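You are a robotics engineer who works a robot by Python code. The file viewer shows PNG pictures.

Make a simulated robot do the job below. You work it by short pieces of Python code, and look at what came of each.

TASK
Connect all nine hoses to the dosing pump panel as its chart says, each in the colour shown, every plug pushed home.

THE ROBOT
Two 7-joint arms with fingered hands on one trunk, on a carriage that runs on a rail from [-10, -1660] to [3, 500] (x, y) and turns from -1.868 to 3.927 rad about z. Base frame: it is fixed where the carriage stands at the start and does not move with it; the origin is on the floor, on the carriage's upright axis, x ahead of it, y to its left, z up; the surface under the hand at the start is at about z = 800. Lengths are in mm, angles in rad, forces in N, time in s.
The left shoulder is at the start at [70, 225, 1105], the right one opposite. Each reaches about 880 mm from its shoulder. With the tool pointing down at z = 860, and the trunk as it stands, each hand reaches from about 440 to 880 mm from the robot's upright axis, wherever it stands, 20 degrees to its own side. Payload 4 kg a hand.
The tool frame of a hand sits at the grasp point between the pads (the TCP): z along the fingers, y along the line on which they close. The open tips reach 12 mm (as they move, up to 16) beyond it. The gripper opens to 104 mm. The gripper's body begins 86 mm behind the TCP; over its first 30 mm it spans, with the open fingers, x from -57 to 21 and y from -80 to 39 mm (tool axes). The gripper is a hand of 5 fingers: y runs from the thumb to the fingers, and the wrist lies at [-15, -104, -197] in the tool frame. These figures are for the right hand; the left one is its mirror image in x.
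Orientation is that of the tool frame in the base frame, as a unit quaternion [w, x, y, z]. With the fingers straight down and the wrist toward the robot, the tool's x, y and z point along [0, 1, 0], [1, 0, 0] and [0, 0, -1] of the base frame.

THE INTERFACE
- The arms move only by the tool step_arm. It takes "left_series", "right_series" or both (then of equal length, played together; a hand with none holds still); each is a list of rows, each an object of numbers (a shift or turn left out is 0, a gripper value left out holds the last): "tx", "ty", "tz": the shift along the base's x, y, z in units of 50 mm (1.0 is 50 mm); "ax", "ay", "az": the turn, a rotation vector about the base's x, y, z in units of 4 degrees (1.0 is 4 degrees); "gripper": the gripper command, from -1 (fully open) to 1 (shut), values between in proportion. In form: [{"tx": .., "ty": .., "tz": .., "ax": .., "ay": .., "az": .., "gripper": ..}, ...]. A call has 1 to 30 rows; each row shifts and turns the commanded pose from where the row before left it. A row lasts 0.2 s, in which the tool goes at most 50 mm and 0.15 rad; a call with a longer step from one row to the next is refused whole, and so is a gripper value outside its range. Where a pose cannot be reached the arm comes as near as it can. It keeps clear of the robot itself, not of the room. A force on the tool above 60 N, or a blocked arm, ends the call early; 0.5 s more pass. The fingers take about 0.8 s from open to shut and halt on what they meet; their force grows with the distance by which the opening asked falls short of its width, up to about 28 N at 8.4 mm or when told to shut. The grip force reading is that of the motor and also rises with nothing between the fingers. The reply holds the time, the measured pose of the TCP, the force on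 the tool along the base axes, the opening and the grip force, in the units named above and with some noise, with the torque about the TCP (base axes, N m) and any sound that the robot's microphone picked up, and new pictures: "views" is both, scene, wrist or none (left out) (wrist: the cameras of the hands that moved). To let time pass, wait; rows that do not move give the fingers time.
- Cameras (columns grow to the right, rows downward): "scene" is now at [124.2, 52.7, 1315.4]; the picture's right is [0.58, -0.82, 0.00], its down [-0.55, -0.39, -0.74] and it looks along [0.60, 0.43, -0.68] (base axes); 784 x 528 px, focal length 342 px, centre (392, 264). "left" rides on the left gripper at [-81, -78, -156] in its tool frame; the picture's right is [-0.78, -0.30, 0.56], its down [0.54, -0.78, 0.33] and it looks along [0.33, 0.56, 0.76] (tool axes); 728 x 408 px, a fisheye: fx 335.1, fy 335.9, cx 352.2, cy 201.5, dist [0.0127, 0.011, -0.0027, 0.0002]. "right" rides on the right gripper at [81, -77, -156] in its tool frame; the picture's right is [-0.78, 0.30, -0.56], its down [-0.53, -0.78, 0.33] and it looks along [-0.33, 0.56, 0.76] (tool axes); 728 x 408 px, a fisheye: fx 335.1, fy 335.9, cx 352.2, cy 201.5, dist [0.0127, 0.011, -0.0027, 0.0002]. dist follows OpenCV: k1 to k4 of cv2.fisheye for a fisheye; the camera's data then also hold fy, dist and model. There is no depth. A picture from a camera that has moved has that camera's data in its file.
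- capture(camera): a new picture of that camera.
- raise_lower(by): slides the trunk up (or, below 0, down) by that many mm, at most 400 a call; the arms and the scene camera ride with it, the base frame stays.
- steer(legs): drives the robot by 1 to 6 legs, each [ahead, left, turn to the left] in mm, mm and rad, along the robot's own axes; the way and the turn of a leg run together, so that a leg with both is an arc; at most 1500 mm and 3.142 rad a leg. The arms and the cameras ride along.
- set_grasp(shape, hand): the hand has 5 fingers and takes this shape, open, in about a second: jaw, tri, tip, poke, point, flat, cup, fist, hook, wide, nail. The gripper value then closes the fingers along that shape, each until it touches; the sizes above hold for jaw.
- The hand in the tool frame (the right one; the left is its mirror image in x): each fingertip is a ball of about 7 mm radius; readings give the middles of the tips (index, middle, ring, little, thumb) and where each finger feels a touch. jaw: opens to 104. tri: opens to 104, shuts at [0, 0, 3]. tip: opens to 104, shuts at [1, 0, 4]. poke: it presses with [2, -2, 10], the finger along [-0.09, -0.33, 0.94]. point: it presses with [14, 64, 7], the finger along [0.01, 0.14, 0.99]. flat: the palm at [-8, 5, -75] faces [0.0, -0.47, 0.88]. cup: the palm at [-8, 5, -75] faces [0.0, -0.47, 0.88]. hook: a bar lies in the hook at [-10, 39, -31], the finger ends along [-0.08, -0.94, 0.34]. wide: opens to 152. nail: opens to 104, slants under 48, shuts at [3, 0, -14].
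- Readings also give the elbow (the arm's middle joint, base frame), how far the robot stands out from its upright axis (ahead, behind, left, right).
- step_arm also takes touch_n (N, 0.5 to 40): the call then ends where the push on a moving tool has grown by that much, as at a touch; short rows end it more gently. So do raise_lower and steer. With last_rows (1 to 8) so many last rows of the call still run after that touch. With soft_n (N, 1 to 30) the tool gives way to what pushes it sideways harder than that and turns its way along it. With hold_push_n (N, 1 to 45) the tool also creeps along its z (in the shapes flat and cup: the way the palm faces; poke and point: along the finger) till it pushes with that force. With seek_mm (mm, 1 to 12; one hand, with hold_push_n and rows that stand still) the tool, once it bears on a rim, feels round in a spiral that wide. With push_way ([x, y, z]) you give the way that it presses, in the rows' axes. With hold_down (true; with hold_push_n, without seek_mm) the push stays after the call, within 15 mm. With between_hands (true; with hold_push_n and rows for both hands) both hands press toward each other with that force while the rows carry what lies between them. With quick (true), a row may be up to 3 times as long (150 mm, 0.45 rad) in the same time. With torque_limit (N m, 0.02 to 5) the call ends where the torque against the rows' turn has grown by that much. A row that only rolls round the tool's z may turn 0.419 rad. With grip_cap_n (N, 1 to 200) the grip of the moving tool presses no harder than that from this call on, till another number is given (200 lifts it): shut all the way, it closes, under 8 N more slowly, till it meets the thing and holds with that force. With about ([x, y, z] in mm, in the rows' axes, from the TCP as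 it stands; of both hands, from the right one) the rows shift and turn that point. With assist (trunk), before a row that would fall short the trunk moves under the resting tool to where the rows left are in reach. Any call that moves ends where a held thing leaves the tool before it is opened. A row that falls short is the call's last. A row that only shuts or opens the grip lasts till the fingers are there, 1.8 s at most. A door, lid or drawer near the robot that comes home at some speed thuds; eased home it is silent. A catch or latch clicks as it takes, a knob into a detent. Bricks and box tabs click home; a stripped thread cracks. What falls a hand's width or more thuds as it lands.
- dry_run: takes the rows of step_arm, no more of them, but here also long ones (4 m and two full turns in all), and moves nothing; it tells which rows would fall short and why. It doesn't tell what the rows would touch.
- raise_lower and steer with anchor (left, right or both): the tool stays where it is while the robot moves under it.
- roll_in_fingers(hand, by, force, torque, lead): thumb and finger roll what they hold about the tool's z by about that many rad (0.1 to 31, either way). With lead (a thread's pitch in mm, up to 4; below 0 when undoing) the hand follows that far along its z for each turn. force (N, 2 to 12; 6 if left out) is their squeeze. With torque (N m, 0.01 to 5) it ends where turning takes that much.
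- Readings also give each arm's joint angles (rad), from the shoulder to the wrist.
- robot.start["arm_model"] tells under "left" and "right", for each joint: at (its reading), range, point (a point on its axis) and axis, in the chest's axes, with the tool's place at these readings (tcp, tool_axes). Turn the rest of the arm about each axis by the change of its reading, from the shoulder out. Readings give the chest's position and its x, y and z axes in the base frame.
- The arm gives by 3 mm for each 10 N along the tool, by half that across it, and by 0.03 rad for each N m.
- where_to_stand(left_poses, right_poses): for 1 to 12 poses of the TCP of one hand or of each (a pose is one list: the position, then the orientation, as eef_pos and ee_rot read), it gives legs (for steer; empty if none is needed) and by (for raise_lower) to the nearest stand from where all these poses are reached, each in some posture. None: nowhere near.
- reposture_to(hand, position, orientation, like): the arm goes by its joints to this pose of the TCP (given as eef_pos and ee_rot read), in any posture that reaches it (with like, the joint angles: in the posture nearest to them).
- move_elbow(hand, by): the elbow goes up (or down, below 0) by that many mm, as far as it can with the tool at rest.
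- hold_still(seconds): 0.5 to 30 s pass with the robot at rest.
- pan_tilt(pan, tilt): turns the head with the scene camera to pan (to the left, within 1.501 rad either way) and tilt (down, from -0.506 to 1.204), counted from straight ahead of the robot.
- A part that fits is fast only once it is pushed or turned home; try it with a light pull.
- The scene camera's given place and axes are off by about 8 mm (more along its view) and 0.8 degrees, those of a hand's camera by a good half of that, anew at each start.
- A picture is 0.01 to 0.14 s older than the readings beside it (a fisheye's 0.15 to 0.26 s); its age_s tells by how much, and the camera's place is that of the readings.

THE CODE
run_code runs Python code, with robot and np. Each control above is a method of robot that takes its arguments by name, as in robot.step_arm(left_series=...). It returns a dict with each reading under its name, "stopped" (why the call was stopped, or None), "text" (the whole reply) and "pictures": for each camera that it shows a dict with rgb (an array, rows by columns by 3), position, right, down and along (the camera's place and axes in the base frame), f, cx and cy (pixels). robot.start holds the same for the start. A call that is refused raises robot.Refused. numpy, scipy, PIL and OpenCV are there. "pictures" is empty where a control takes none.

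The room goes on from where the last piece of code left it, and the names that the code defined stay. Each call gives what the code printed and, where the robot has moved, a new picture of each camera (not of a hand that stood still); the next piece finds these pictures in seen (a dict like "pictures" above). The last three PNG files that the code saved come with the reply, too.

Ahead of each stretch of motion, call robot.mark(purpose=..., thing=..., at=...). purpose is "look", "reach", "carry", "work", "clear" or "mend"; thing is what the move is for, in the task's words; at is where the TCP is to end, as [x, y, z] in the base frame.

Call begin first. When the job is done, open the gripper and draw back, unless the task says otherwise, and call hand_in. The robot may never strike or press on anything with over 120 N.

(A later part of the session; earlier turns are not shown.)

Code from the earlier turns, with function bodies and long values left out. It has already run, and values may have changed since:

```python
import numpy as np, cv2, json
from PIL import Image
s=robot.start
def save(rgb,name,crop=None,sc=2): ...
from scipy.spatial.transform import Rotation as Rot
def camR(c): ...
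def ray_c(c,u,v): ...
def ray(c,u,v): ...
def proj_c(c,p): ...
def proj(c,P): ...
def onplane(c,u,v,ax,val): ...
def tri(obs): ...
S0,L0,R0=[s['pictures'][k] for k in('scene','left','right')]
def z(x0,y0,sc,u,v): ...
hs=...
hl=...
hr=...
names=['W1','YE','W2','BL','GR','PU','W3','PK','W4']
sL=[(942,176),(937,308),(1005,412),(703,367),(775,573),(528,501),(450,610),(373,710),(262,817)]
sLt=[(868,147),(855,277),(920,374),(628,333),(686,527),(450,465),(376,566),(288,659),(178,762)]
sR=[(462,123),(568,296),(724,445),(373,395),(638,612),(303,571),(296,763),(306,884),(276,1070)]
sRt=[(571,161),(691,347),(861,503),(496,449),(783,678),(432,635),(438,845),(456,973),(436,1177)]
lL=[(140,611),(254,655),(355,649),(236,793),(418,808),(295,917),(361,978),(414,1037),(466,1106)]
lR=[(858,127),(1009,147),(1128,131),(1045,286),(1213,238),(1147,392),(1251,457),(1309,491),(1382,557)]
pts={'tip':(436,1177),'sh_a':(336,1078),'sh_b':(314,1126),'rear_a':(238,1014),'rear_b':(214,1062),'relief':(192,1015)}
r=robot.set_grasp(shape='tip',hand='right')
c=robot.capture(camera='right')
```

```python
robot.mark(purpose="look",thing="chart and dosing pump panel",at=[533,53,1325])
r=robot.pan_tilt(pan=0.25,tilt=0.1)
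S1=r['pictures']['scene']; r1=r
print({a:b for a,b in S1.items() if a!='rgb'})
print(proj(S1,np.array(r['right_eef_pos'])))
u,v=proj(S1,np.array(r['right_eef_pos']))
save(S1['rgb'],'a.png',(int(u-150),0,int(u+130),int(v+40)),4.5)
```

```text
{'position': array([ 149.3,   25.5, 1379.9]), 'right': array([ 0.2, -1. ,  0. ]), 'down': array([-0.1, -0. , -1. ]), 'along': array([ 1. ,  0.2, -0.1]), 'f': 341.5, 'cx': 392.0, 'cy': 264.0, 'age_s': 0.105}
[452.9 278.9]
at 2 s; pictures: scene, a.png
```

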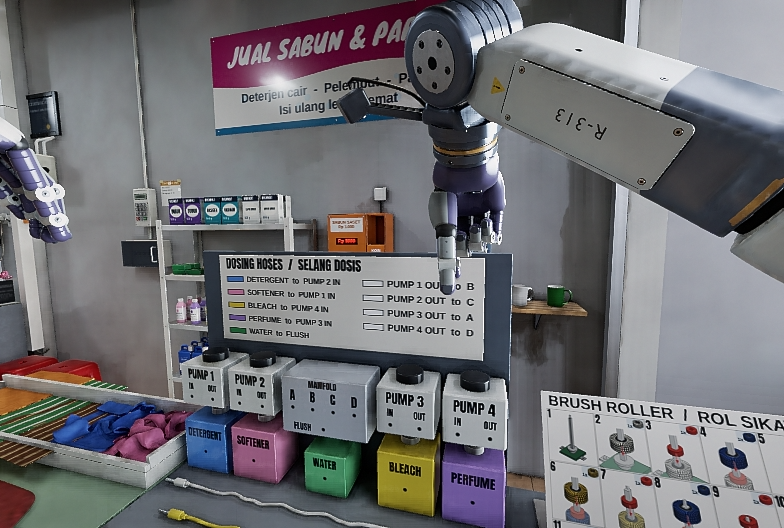

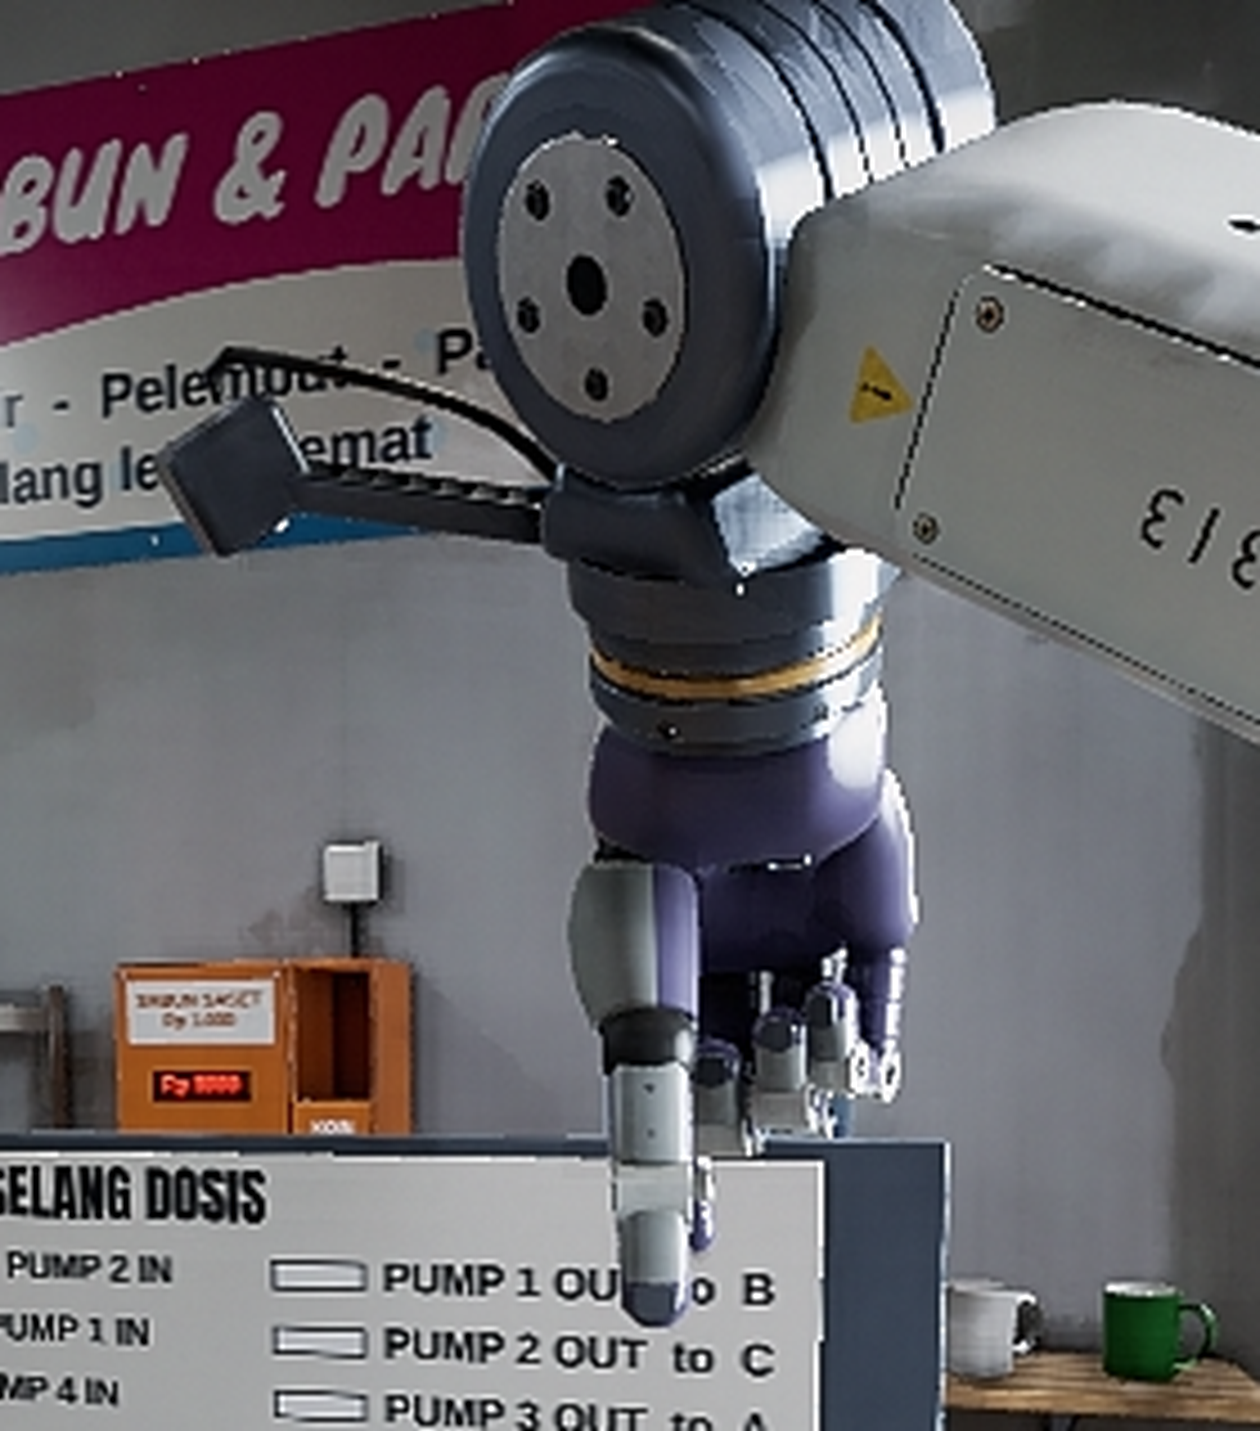

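```python
def q2R(q): return Rot.from_quat([q[1],q[2],q[3],q[0]]).as_matrix()
def R2q(R): q=Rot.from_matrix(R).as_quat(); return [q[3],q[0],q[1],q[2]]
p=np.array(r1['right_eef_pos']);Rr=q2R(r1['right_ee_rot'])
x0=int(u-150)
for k,(a,b,ty) in {'thumbtip':(655,1325,-59),'idxtip':(703,1250,58),'midkn':(735,1155,15),'ringkn':(800,1135,10),'ringkn2':(830,1138,30),'litkn':(890,1102,20),'litkn2':(900,1085,20),'litdip':(845,1100,0),'palm':(917,915,-5),'camL':(158,460,-90),'camB':(222,555,-85),'camT':(265,395,-95),'cable':(205,380,-95),'thbase':(568,920,-50),'lens':(282,525,-77)}.items():
    P=onplane(S1,*z(x0,0,4.5,a,b),0,p[0]+ty); print(k,Rr.T@(P-p))
AM=s['arm_model']
def fk(h,q,all=False):
    m=AM[h]; R=np.eye(3); t=np.zeros(3); pts=[];axs=[]
    for i in range(7):
        pt=R@np.array(m['point'][i])+t; ax=R@np.array(m['axis'][i]); ax/=np.linalg.norm(ax); pts.append(pt);axs.append(ax)
        Ri=Rot.from_rotvec(ax*(q[i]-m['at'][i])).as_matrix()
        R=Ri@R; t=Ri@(t-pt)+pt
    P=R@np.array(m['tcp'])+t; Rt=R@np.array(m['tool_axes']).T
    return (P,Rt,np.array(pts),np.array(axs)) if all else (P,Rt)
print(fk('right',r1['right_joint angles']), r1['chest position'])
print(fk('right',np.zeros(7),True))
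print(fk('left',np.zeros(7),True))
print(r1['text'])
```

```text
thumbtip [  0.9 -59.    6.4]
idxtip [-2. 58.  6.]
midkn [-12.   15.  -24.6]
ringkn [-28.   10.  -30.2]
ringkn2 [-35.5  30.  -28.3]
litkn [-49.6  20.  -38.3]
litkn2 [-51.9  20.  -42.5]
litdip [-38.2   0.  -39.4]
palm [-53.   -5.  -82.7]
camL [  98.1  -90.  -167.9]
camB [  86.8  -85.  -150.4]
camT [  73.9  -95.  -175.8]
cable [  86.   -95.  -179.8]
thbase [ 21.7 -50.  -79.6]
lens [  76.8  -77.  -157.8]
(array([532.7,  52.9, 220. ]), array([[ 0.,  1., -0.],
       [ 1., -0., -0.],
       [-0., -0., -1.]])) [-0.5, 0.5, 1104.8]
(array([  34.9, -210.2, -880.3]), array([[ 0. ,  0.8, -0.6],
       [ 1. , -0. , -0. ],
       [-0. , -0.6, -0.8]]), array([[  70. , -155. ,    0. ],
       [  70. , -225. ,    0. ],
       [  70. , -225. , -101.9],
       [  90.1, -225. , -340. ],
       [  70. , -225.1, -442.3],
       [  70.1, -225.1, -660. ],
       [  70.1, -225.1, -714.9]]), array([[ 0., -1.,  0.],
       [-1.,  0., -0.],
       [ 0., -0., -1.],
       [-0., -1.,  0.],
       [ 0., -0., -1.],
       [-0., -1.,  0.],
       [ 0., -0., -1.]]))
(array([  34.7,  210. , -880.4]), array([[ 0. ,  0.8, -0.6],
       [ 1. , -0. ,  0. ],
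       [ 0. , -0.6, -0.8]]), array([[  70. ,  155. ,    0. ],
       [  70. ,  225. ,    0. ],
       [  70. ,  225. , -102. ],
       [  90. ,  225. , -340. ],
       [  70. ,  225. , -442.5],
       [  69.9,  225. , -660. ],
       [  69.9,  225. , -715. ]]), array([[ 0., -1.,  0.],
       [ 1.,  0.,  0.],
       [-0.,  0.,  1.],
       [ 0., -1.,  0.],
       [-0.,  0.,  1.],
       [ 0., -1.,  0.],
       [ 0.,  0.,  1.]]))
time: 2.3
left_eef_pos: [326.3, 439.0, 1381.0]
left_ee_rot: [0.0, 0.707, 0.707, 0.0]
left_ft_force: [0.3, -0.4, 0.3]
left_wrist_torque: [-0.01, -0.01, 0.01]
left_gripper_width: 103.6
left_finger_force: 0.0
left_shape: jaw
left_fingertips: [[-6.0, 57.9, 2.9], [11.0, 59.3, 4.0], [27.8, 60.0, -0.3], [42.9, 56.8, -18.8], [0.4, -59.2, 2.2]]
left_joint angles: [0.297, 2.29, 0.503, 1.314, 2.215, -1.77, 0.119]
left_elbow: [17.3, 474.1, 1329.7]
right_eef_pos: [533.4, 53.5, 1325.3]
right_ee_rot: [0.0, 0.707, 0.707, 0.0]
right_ft_force: [-0.8, 0.5, -0.1]
right_wrist_torque: [-0.01, -0.02, 0.0]
right_gripper_width: 104.0
right_finger_force: 0.0
right_shape: tip
right_fingertips: [[1.0, 58.3, 2.2], [-8.7, -2.6, -47.6], [-24.8, -7.4, -54.7], [-37.3, -8.8, -61.2], [0.5, -59.7, 2.1]]
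right_joint angles: [2.316, -0.017, -1.325, 0.916, -1.641, 1.826, -2.204]
right_elbow: [315.5, -199.4, 1341.6]
trunk travel left (down, up): [-600.0, 340.0]
robot x, y, heading: [2.4, -1.8, 0.002]
stands out: [600.0, 228.0, 720.0, 1881.0]
chest position: [-0.5, 0.5, 1104.8]
chest axes: [[1.0, 0.0, 0.0], [0.0, 1.0, 0.0], [0.0, 0.0, 1.0]]
head pan, tilt: [0.251, 0.099]
at 2 s; pictures: none, as the robot has not moved
```

```python
PHI=np.radians(32)
def Rz(a): return Rot.from_rotvec([0,0,a]).as_matrix()
def toolR(h,psi,rho=0,phi=None,pitch=0):
    # psi: heading of pin; rho>0 rolls the wrist up over the plug; pitch>0 pin up
    phi=PHI if phi is None else phi
    a=np.array([1.,0,0]);u=np.array([0,0,1.]); sg=1 if h=='right' else -1
    x=sg*(np.cos(phi)*a+np.sin(phi)*u); zz=np.sin(phi)*a-np.cos(phi)*u
    R=np.array([x,np.cross(zz,x),zz]).T
    return Rz(psi)@Rot.from_rotvec([0,-pitch,0]).as_matrix()@Rot.from_rotvec([sg*rho,0,0]).as_matrix()@R
def rot(ax,an):
    x,y,z_=ax;c=np.cos(an);s_=np.sin(an);C=1-c
    return np.array([[c+x*x*C,x*y*C-z_*s_,x*z_*C+y*s_],[y*x*C+z_*s_,c+y*y*C,y*z_*C-x*s_],[z_*x*C-y*s_,z_*y*C+x*s_,c+z_*z_*C]])
Z0={h:fk(h,np.zeros(7),True) for h in('left','right')}
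def fk(h,q,all=False):
    P0,R0_,pt0,ax0=Z0[h]; R=np.eye(3);t=np.zeros(3);pts=np.zeros((7,3));axs=np.zeros((7,3))
    for i in range(7):
        pt=R@pt0[i]+t; ax=R@ax0[i]; pts[i]=pt;axs[i]=ax
        Ri=rot(ax,q[i]); R=Ri@R; t=Ri@(t-pt)+pt
    return (R@P0+t,R@R0_,pts,axs) if all else (R@P0+t,R@R0_)
LIM=np.array(AM['right']['range'])
def ik(h,P,R,q0,it=60,ns=0.0):
    q=np.array(q0,float)
    for i in range(it):
        p,r,pts,axs=fk(h,q,True)
        e=np.r_[(P-p)/300,Rot.from_matrix(R@r.T).as_rotvec()]
        J=np.r_[np.cross(axs,p-pts).T/300,axs.T]
        Ji=J.T@np.linalg.inv(J@J.T+1e-3*np.eye(6)); dq=Ji@e
        if ns and i<it-8:
            mid=LIM.mean(1);hw=(LIM[:,1]-LIM[:,0])/2; g=-((q-mid)/hw)**3/hw
            dq+=ns*(np.eye(7)-Ji@J)@g
        elif np.linalg.norm(e)<1e-3: break
        dq*=min(1,0.4/np.abs(dq).max()); q=np.clip(q+dq,LIM[:,0],LIM[:,1])
    return q,np.linalg.norm(e),pts
def tochest(P,R,st): return Rz(-st[1])@(np.array(P)-[0,st[0],st[2]]),Rz(-st[1])@R
def marg(q): return np.minimum(q-LIM[:,0],LIM[:,1]-q).min()
np.set_printoptions(precision=2)
def test(h,P,R,st,seeds):
    for sd in seeds:
        q,e,pts=ik(h,*tochest(P,R,st),sd,ns=0.5)
        el=Rz(st[1])@pts[3]+[0,st[0],st[2]]
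        print('   ',q,'err %.3f marg %.2f'%(e,marg(q)),'elbow',el.round())
seeds=[[0.6,0.6,-0.5,1.3,-1.5,1.0,-1.5],[0.6,0.6,-0.5,1.3,1.5,-1.0,1.5]]
for st in [(450,0.4,1150)]:
  for nm,P,R in [('W1',(718,690,810),toolR('right',np.pi/2)),('GR',(510,560,810),toolR('right',np.pi/2)),('W4',(330,605,810),toolR('right',np.pi/2)),('D0',(760,277,990),toolR('right',0,0)),('D30',(760,277,990),toolR('right',0,.5)),('BLE30',(760,170,850),toolR('right',0,.5)),('2I30',(760,565,985),toolR('right',0,.5)),('2I60',(760,565,985),toolR('right',0,1.))]:
    print(st,nm); test('right',P,R,st,seeds)
print(toolR('right',0,.5)@[-15,-104,-197],toolR('left',0,.5)@[15,-104,-197])
```

```text
(450, 0.4, 1150) W1
    [ 1.26  0.37 -1.59  1.12 -2.44  0.7  -1.4 ] err 0.000 marg 0.42 elbow [ 477.  294. 1051.]
    [ 0.95  0.28 -0.98  1.12  0.47 -0.88  1.37] err 0.000 marg 0.68 elbow [437. 305. 967.]
(450, 0.4, 1150) GR
    [ 0.81  0.82 -1.31  2.13 -2.86  1.17 -1.15] err 0.065 marg 0.00 elbow [410. 122. 984.]
    [ 0.33  0.6  -0.73  2.13  0.17 -1.26  1.53] err 0.000 marg 0.39 elbow [322. 146. 882.]
(450, 0.4, 1150) W4
    [ 1.46  0.22 -2.24  2.35 -2.86  1.65 -0.15] err 0.018 marg 0.00 elbow [ 481.  343. 1099.]
    [-0.07  0.21 -0.89  2.35 -0.43 -1.48  1.41] err 0.000 marg 0.17 elbow [164. 214. 814.]
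(450, 0.4, 1150) D0
    [ 1.82  0.89 -1.95  1.53 -2.16  1.73 -0.37] err 0.000 marg 0.27 elbow [ 456.  126. 1200.]
    [ 1.17  0.84 -0.97  1.53  0.41 -2.01  2.41] err 0.022 marg 0.00 elbow [ 454.  136. 1066.]
(450, 0.4, 1150) D30
    [ 1.61  1.12 -1.54  1.58 -2.02  1.51 -0.4 ] err 0.000 marg 0.49 elbow [ 421.   62. 1158.]
    [ 1.22  1.06 -1.    1.58  0.93 -1.68  2.64] err 0.000 marg 0.32 elbow [ 424.   72. 1099.]
(450, 0.4, 1150) BLE30
    [ 1.05  1.27 -1.23  1.5  -2.17  1.19 -0.51] err 0.000 marg 0.69 elbow [ 375.   18. 1096.]
    [ 0.5   1.04 -0.36  1.5   0.69 -1.44  2.4 ] err 0.000 marg 0.57 elbow [ 358.   43. 1002.]
(450, 0.4, 1150) 2I30
    [ 1.75  0.36 -1.84  1.12 -1.82  1.48 -0.09] err 0.000 marg 0.53 elbow [ 487.  301. 1203.]
    [ 1.27  0.25 -0.86  1.12  0.48 -1.87  2.74] err 0.000 marg 0.13 elbow [ 476.  330. 1063.]
(450, 0.4, 1150) 2I60
    [ 1.58  0.64 -1.56  1.37 -1.87  1.17  0.03] err 0.000 marg 0.83 elbow [ 487.  207. 1153.]
    [ 1.03  0.35 -0.53  1.37  0.59 -1.66  2.82] err 0.000 marg 0.18 elbow [457. 282. 998.]
[-117.11   14.98  189.5 ] [-117.11  -14.98  189.5 ]
at 2 s; pictures: none, as the robot has not moved
```

```python
import time
t0=time.time()
picksR={'W1':(716,688),'YE':(642,622),'W2':(608,558),'BL':(565,667),'GR':(498,562),'PU':(475,660),'W3':(423,634),'PK':(378,617),'W4':(330,604)}
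portsR={'D':(277,990),'BLE':(170,848),'A':(424,990),'2I':(565,985),'WAT':(350,836),'3I':(199,985),'2O':(504,985),'1I':(690,985),'1O':(630,985),'DET':(674,848)}
res=[]
for br,sd in enumerate(seeds):
  for y in (300,400,500):
    for yaw in (0.2,0.5,0.8):
      for zc in (1105,1230):
        st=(y,yaw,zc); ms=[];el=[]
        for k in ('W1','W2','GR','W3','W4'):
            q,e,pts=ik('right',*tochest((*picksR[k],810),toolR('right',np.pi/2),st),sd,it=30,ns=0.8); ms.append(marg(q) if e<0.01 else -e); el.append(pts[3][2]+zc)
        for k in ('BLE','3I','A','2I','1I'):
            q,e,pts=ik('right',*tochest((760,*portsR[k]),toolR('right',0,.5),st),sd,it=30,ns=0.8); ms.append(marg(q) if e<0.01 else -e)
        print(br,st,np.array(ms),round(min(el)))
print(time.time()-t0)
```

```text
0 (300, 0.2, 1105) [-0.46  0.36  0.23  0.26  0.19  0.69  0.53  0.34 -0.43 -0.94] 1016
0 (300, 0.2, 1230) [-0.51  0.12 -0.03  0.   -0.02  0.64  0.67  0.35 -0.44 -0.96] 1074
0 (300, 0.5, 1105) [ 0.46  0.23  0.14  0.26  0.33  0.58  0.36  0.43  0.36 -0.27] 1012
0 (300, 0.5, 1230) [-0.07 -0.02 -0.1   0.    0.    0.53  0.55  0.56  0.37 -0.27] 1063
0 (300, 0.8, 1105) [ 0.41  0.15  0.04  0.2   0.27  0.7   0.56  0.27  0.37 -0.08] 998
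0 (300, 0.8, 1230) [ 0.25 -0.13 -0.23 -0.03  0.03  0.6   0.69  0.44  0.51 -0.05] 1065
0 (400, 0.2, 1105) [ 0.27  0.29  0.13  0.16  0.16  0.72  0.53  0.52  0.1  -0.53] 992
0 (400, 0.2, 1230) [-0.1   0.05 -0.16 -0.09 -0.09  0.62  0.69  0.65  0.13 -0.55] 1041
0 (400, 0.5, 1105) [ 0.46  0.19  0.03  0.1   0.16  0.67  0.37  0.4   0.44 -0.1 ] 973
0 (400, 0.5, 1230) [ 0.3  -0.08 -0.3  -0.13 -0.07  0.56  0.61  0.54  0.57 -0.03] 1029
0 (400, 0.8, 1105) [ 0.32  0.14 -0.07  0.   -0.03  0.57  0.48  0.2   0.31  0.38] 992
0 (400, 0.8, 1230) [ 0.1  -0.17 -0.44 -0.25 -0.06  0.73  0.59  0.43  0.46  0.52] 1044
0 (500, 0.2, 1105) [ 0.6   0.32  0.11  0.02 -0.05  0.77  0.55  0.53  0.52 -0.07] 950
0 (500, 0.2, 1230) [ 0.49  0.1  -0.18 -0.3  -0.45  0.67  0.74  0.66  0.56 -0.07] 984
0 (500, 0.5, 1105) [ 0.4   0.24  0.01 -0.1  -0.19  0.82  0.45  0.36  0.42  0.44] 960
0 (500, 0.5, 1230) [ 0.2   0.   -0.29 -0.46 -0.63  0.68  0.76  0.53  0.55  0.58] 984
0 (500, 0.8, 1105) [ 0.33  0.03 -0.26 -0.32 -0.43  0.47  0.39  0.55  0.23  0.33] 1000
0 (500, 0.8, 1230) [ 0.1  -0.02 -0.46 -0.65 -0.7   0.76  0.48  0.58  0.43  0.47] 1019
1 (300, 0.2, 1105) [-0.48  0.49  0.49  0.26  0.21  0.33  0.24  0.31 -0.46 -0.97] 816
1 (300, 0.2, 1230) [-0.45  0.41  0.44  0.24  0.27  0.55  0.3   0.29 -0.47 -0.99] 908
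1 (300, 0.5, 1105) [ 0.42  0.76  0.52  0.4   0.28  0.33  0.2   0.06  0.27 -0.27] 789
1 (300, 0.5, 1230) [-0.09  0.73  0.67  0.47  0.42  0.47  0.28  0.15  0.22 -0.27] 895
1 (300, 0.8, 1105) [ 0.9   0.58  0.33  0.29  0.24  0.    0.11  0.01 -0.02 -0.04] 770
1 (300, 0.8, 1230) [ 0.76  0.81  0.57  0.64  0.52  0.45 -0.02  0.05  0.13 -0.06] 891
1 (400, 0.2, 1105) [ 0.25  0.75  0.55  0.48  0.34  0.43  0.3   0.21  0.08 -0.56] 781
1 (400, 0.2, 1230) [-0.11  0.66  0.67  0.48  0.5   0.62  0.38  0.3   0.1  -0.58] 892
1 (400, 0.5, 1105) [ 0.74  0.61  0.31  0.35  0.16  0.42  0.29  0.1   0.08 -0.04] 767
1 (400, 0.5, 1230) [ 0.62  0.83  0.56  0.59  0.42  0.6   0.39  0.13  0.2  -0.03] 895
1 (400, 0.8, 1105) [ 0.92  0.38  0.1   0.13 -0.03  0.16  0.32  0.07  0.    0.02] 769
1 (400, 0.8, 1230) [ 0.98  0.62  0.38  0.4   0.28 -0.08  0.12  0.09  0.04  0.18] 913
1 (500, 0.2, 1105) [ 0.57  0.7   0.35  0.3   0.06  0.56  0.38  0.22  0.24 -0.09] 777
1 (500, 0.2, 1230) [ 0.45  0.88  0.59  0.55  0.34  0.74  0.51  0.29  0.34 -0.13] 906
1 (500, 0.5, 1105) [ 0.99  0.46  0.14  0.09 -0.18  0.52  0.41  0.17  0.07  0.11] 783
1 (500, 0.5, 1230) [0.85 0.69 0.4  0.37 0.21 0.76 0.5  0.23 0.13 0.24] 924
1 (500, 0.8, 1105) [ 0.79  0.28 -0.06 -0.17 -0.48  0.42  0.45  0.07  0.03 -0.01] 843
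1 (500, 0.8, 1230) [1.01 0.53 0.27 0.22 0.11 0.14 0.35 0.01 0.13 0.05] 967
6.9105072021484375
at 2 s; pictures: none, as the robot has not moved
```

```python
LOG=[]   # all pictures with their readings
def keep(r,tag=''):
    global last
    last=r
    for k,c in r.get('pictures',{}).items():
        LOG.append(dict(cam=k,c=c,tag=tag,r={a:b for a,b in r.items() if a not in('pictures','text')}))
    return r
keep(s,'start'); keep(r1,'chart')
def stand():
    ax=np.array(last['chest axes']); cp=last['chest position']
    return (cp[1],last['robot x, y, heading'][2],cp[2])
def goto_stand(y,yaw):
    y0,yaw0,_=stand(); th=yaw-yaw0
    d=Rz(-yaw0-th/2)@np.array([0.006*(y-y0),y-y0,0])/np.sinc(th/2/np.pi)
    r=keep(robot.steer(legs=[[float(d[0]),float(d[1]),float(th)]]),'steer')
    print('stand',r['robot x, y, heading'],r['chest position'],r['stopped'])
    return r
robot.mark(purpose="reach",thing="right plug of the first white hose",at=[718,113,812])
keep(robot.set_grasp(shape='tip',hand='left'))
r=goto_stand(220,-0.35)
keep(robot.raise_lower(by=125))
r=keep(robot.pan_tilt(pan=0.6,tilt=0.8),'L0')
print(r['text'])
for k in('left','right'): keep(robot.capture(camera=k),'L0')
```

```text
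stand [0.0, 217.5, -0.351] [0.9, 219.3, 1106.0] None
time: 9.3
left_eef_pos: [459.3, 516.7, 1505.2]
left_ee_rot: [0.0, 0.82, 0.573, 0.0]
left_ft_force: [-1.1, 0.8, -0.3]
left_wrist_torque: [0.01, -0.03, 0.0]
left_gripper_width: 97.7
left_finger_force: 0.1
left_shape: tip
left_fingertips: [[0.4, 58.1, 2.1], [9.2, -3.3, -46.4], [24.6, -7.7, -55.2], [35.5, -8.1, -61.2], [-0.4, -60.3, 1.5]]
left_joint angles: [0.3, 2.292, 0.499, 1.316, 2.217, -1.768, 0.119]
left_elbow: [181.4, 660.2, 1457.3]
right_eef_pos: [520.8, 86.1, 1450.2]
right_ee_rot: [0.0, 0.82, 0.572, -0.001]
right_ft_force: [-0.8, 0.2, -0.1]
right_wrist_torque: [0.0, 0.0, 0.02]
right_gripper_width: 104.0
right_finger_force: 0.1
right_shape: tip
right_fingertips: [[1.0, 58.3, 2.2], [-8.7, -2.6, -47.6], [-24.8, -7.4, -54.7], [-37.3, -8.8, -61.2], [0.5, -59.7, 2.1]]
right_joint angles: [2.316, -0.017, -1.325, 0.918, -1.641, 1.826, -2.203]
right_elbow: [229.1, -78.1, 1464.1]
trunk travel left (down, up): [-725.0, 215.0]
robot x, y, heading: [0.0, 217.8, -0.352]
stands out: [831.0, 288.0, 550.0, 2018.0]
chest position: [0.9, 219.9, 1231.2]
chest axes: [[0.9387, -0.3447, 0.0], [0.3447, 0.9387, 0.0], [0.0, 0.0, 1.0]]
head pan, tilt: [0.599, 0.799]
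at 10 s; pictures: scene, right, left
```

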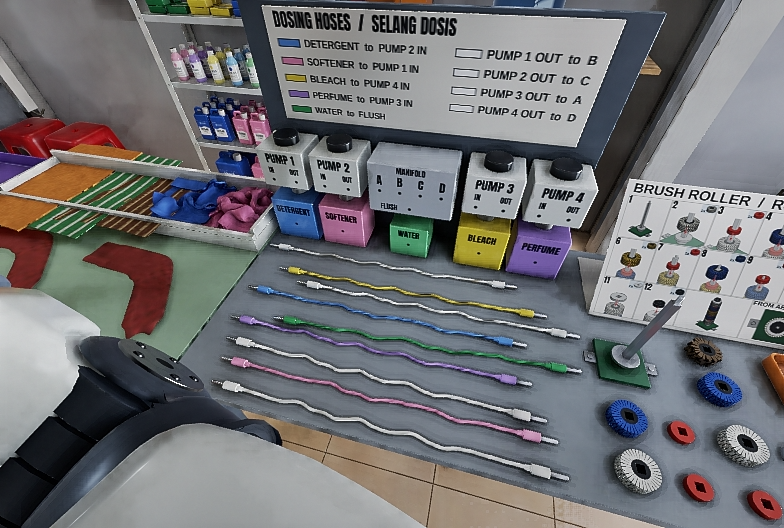

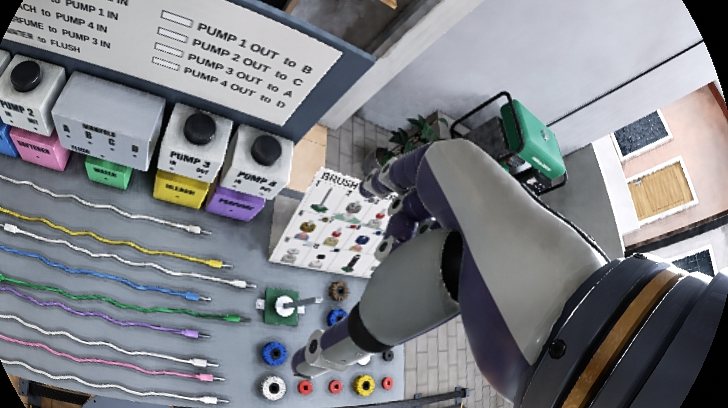

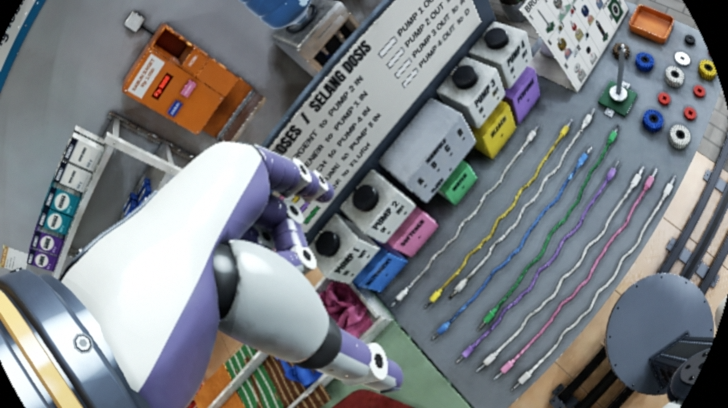

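```python
from scipy import ndimage as ndi
H={'1I':(775,695,980),'1O':(775,635,980)}
for k in hs:
    obs=[(S0,*z(300,0,3.5,*hs[k]))]
    if k in hl: obs.append((L0,*z(170,0,3.5,*hl[k])))
    if k in hr: obs.append((R0,*z(0,0,3.5,*hr[k])))
    if len(obs)>2: H[k]=tri(obs)[0]
H['1O']=np.array([784,640,974.]);H['1I']=np.array([786,701,973.])
H={k:np.array(v,float) for k,v in H.items()}
MNT={k:np.zeros(6) for k in('scene','left','right')}
def cal(c,cam,m=None):
    m=MNT[cam] if m is None else m
    R=camR(c); U,_,Vt=np.linalg.svd(R); R=U@Vt
    d=dict(c); d['position']=np.array(c['position'])+R@m[:3]; R2=R@Rot.from_rotvec(m[3:]).as_matrix()
    d['right'],d['down'],d['along']=R2.T; return d
def blob(rgb,uv,rad,win):
    g=np.asarray(rgb,float).max(2)*0.5+np.asarray(rgb,float).mean(2)*0.5
    m=int(win+4*rad+3); u0,v0=int(round(uv[0])),int(round(uv[1]))
    if u0<6 or v0<6 or u0>=g.shape[1]-6 or v0>=g.shape[0]-6: return None
    gp=np.pad(g,m,mode='edge')[v0:v0+2*m+1,u0:u0+2*m+1]
    a=ndi.gaussian_filter(gp,rad*0.6); b=ndi.gaussian_filter(gp,rad*1.2); D=(b-a)/(b+10)
    yy,xx=np.mgrid[-m:m+1,-m:m+1]; Dm=np.where(np.hypot(xx+u0-uv[0],yy+v0-uv[1])<=win,D,-9)
    j,i=np.unravel_index(Dm.argmax(),D.shape)
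    if D[j,i]<D[j-1:j+2,i-1:i+2].max(): return None
    du=0.5*(D[j,i-1]-D[j,i+1])/(D[j,i-1]-2*D[j,i]+D[j,i+1]); dv=0.5*(D[j-1,i]-D[j+1,i])/(D[j-1,i]-2*D[j,i]+D[j+1,i])
    return u0+i-m+du,v0+j-m+dv,D[j,i]
OBS={}  # (logindex,pointname)->(u,v)
def detect(i,win=3,names=None,off=(0,0),thr=0.05,show=None):
    e=LOG[i]; c=cal(e['c'],e['cam']); out={}
    for k in names or H:
        uv=proj(c,H[k])+off; dist=np.linalg.norm(H[k]-c['position'])
        if (H[k]-c['position'])@c['along']<20: continue
        b=blob(c['rgb'],uv,max(1.3,3.2*335/dist),win)
        if b and b[2]>thr: out[k]=b; OBS[(i,k)]=b[:2]
    return out
def overlay(i,name,crop=None,sc=3,extra=()):
    e=LOG[i]; c=cal(e['c'],e['cam']); im=np.asarray(c['rgb']).astype(np.uint8)
    if crop is None:
        uv=proj(c,np.array(list(H.values()))); crop=(max(0,int(uv[:,0].min()-25)),max(0,int(uv[:,1].min()-25)),min(im.shape[1],int(uv[:,0].max()+25)),min(im.shape[0],int(uv[:,1].max()+25)))
    im=np.ascontiguousarray(np.array(Image.fromarray(im).crop(crop).resize((int((crop[2]-crop[0])*sc),int((crop[3]-crop[1])*sc)),Image.LANCZOS)))
    f=lambda p:(int(round((p[0]-crop[0]+.5)*sc-.5)),int(round((p[1]-crop[1]+.5)*sc-.5)))
    for k in H:
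        if (H[k]-c['position'])@c['along']>0: cv2.circle(im,f(proj(c,H[k])),2,(255,0,0),-1)
        if (i,k) in OBS: cv2.circle(im,f(OBS[(i,k)]),12,(0,255,0),1)
    for P in extra: cv2.drawMarker(im,f(proj(c,np.array(P,float))),(255,0,255),cv2.MARKER_CROSS,9,1)
    if name: Image.fromarray(im).save(name)
    return im
for i,e in enumerate(LOG): print(i,e['cam'],e['tag'],e['c']['position'])
for i,e in enumerate(LOG): print(i,len(detect(i,win=4.5)))
def stack(ims,name,vert=True):
    if vert: w=max(i.shape[1] for i in ims); o=np.vstack([np.pad(i,((0,4),(0,w-i.shape[1]),(0,0))) for i in ims])
    else: w=max(i.shape[0] for i in ims); o=np.hstack([np.pad(i,((0,w-i.shape[0]),(0,4),(0,0))) for i in ims])
    Image.fromarray(o).save(name)
stack([overlay(i,None) for i in (0,3,5)],'a.png'); stack([overlay(i,None) for i in (1,2)],'b.png');stack([overlay(i,None) for i in (4,6,7)],'c.png')
```

```text
0 scene start [ 124.2   52.7 1315.4]
1 right start [ 454.5  136.1 1480.6]
2 left start [ 248.6  357.1 1536.5]
3 scene chart [ 149.3   25.5 1379.9]
4 scene steer [ 149.6  192.3 1379.9]
5 scene L0 [ 133.1  223.3 1435.6]
6 left L0 [ 356.8  468.6 1661.5]
7 right L0 [ 474.   189.4 1604.8]
0 18
1 17
2 17
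3 4
4 0
5 18
6 18
7 10
at 10 s; pictures: a.png, b.png, c.png
```

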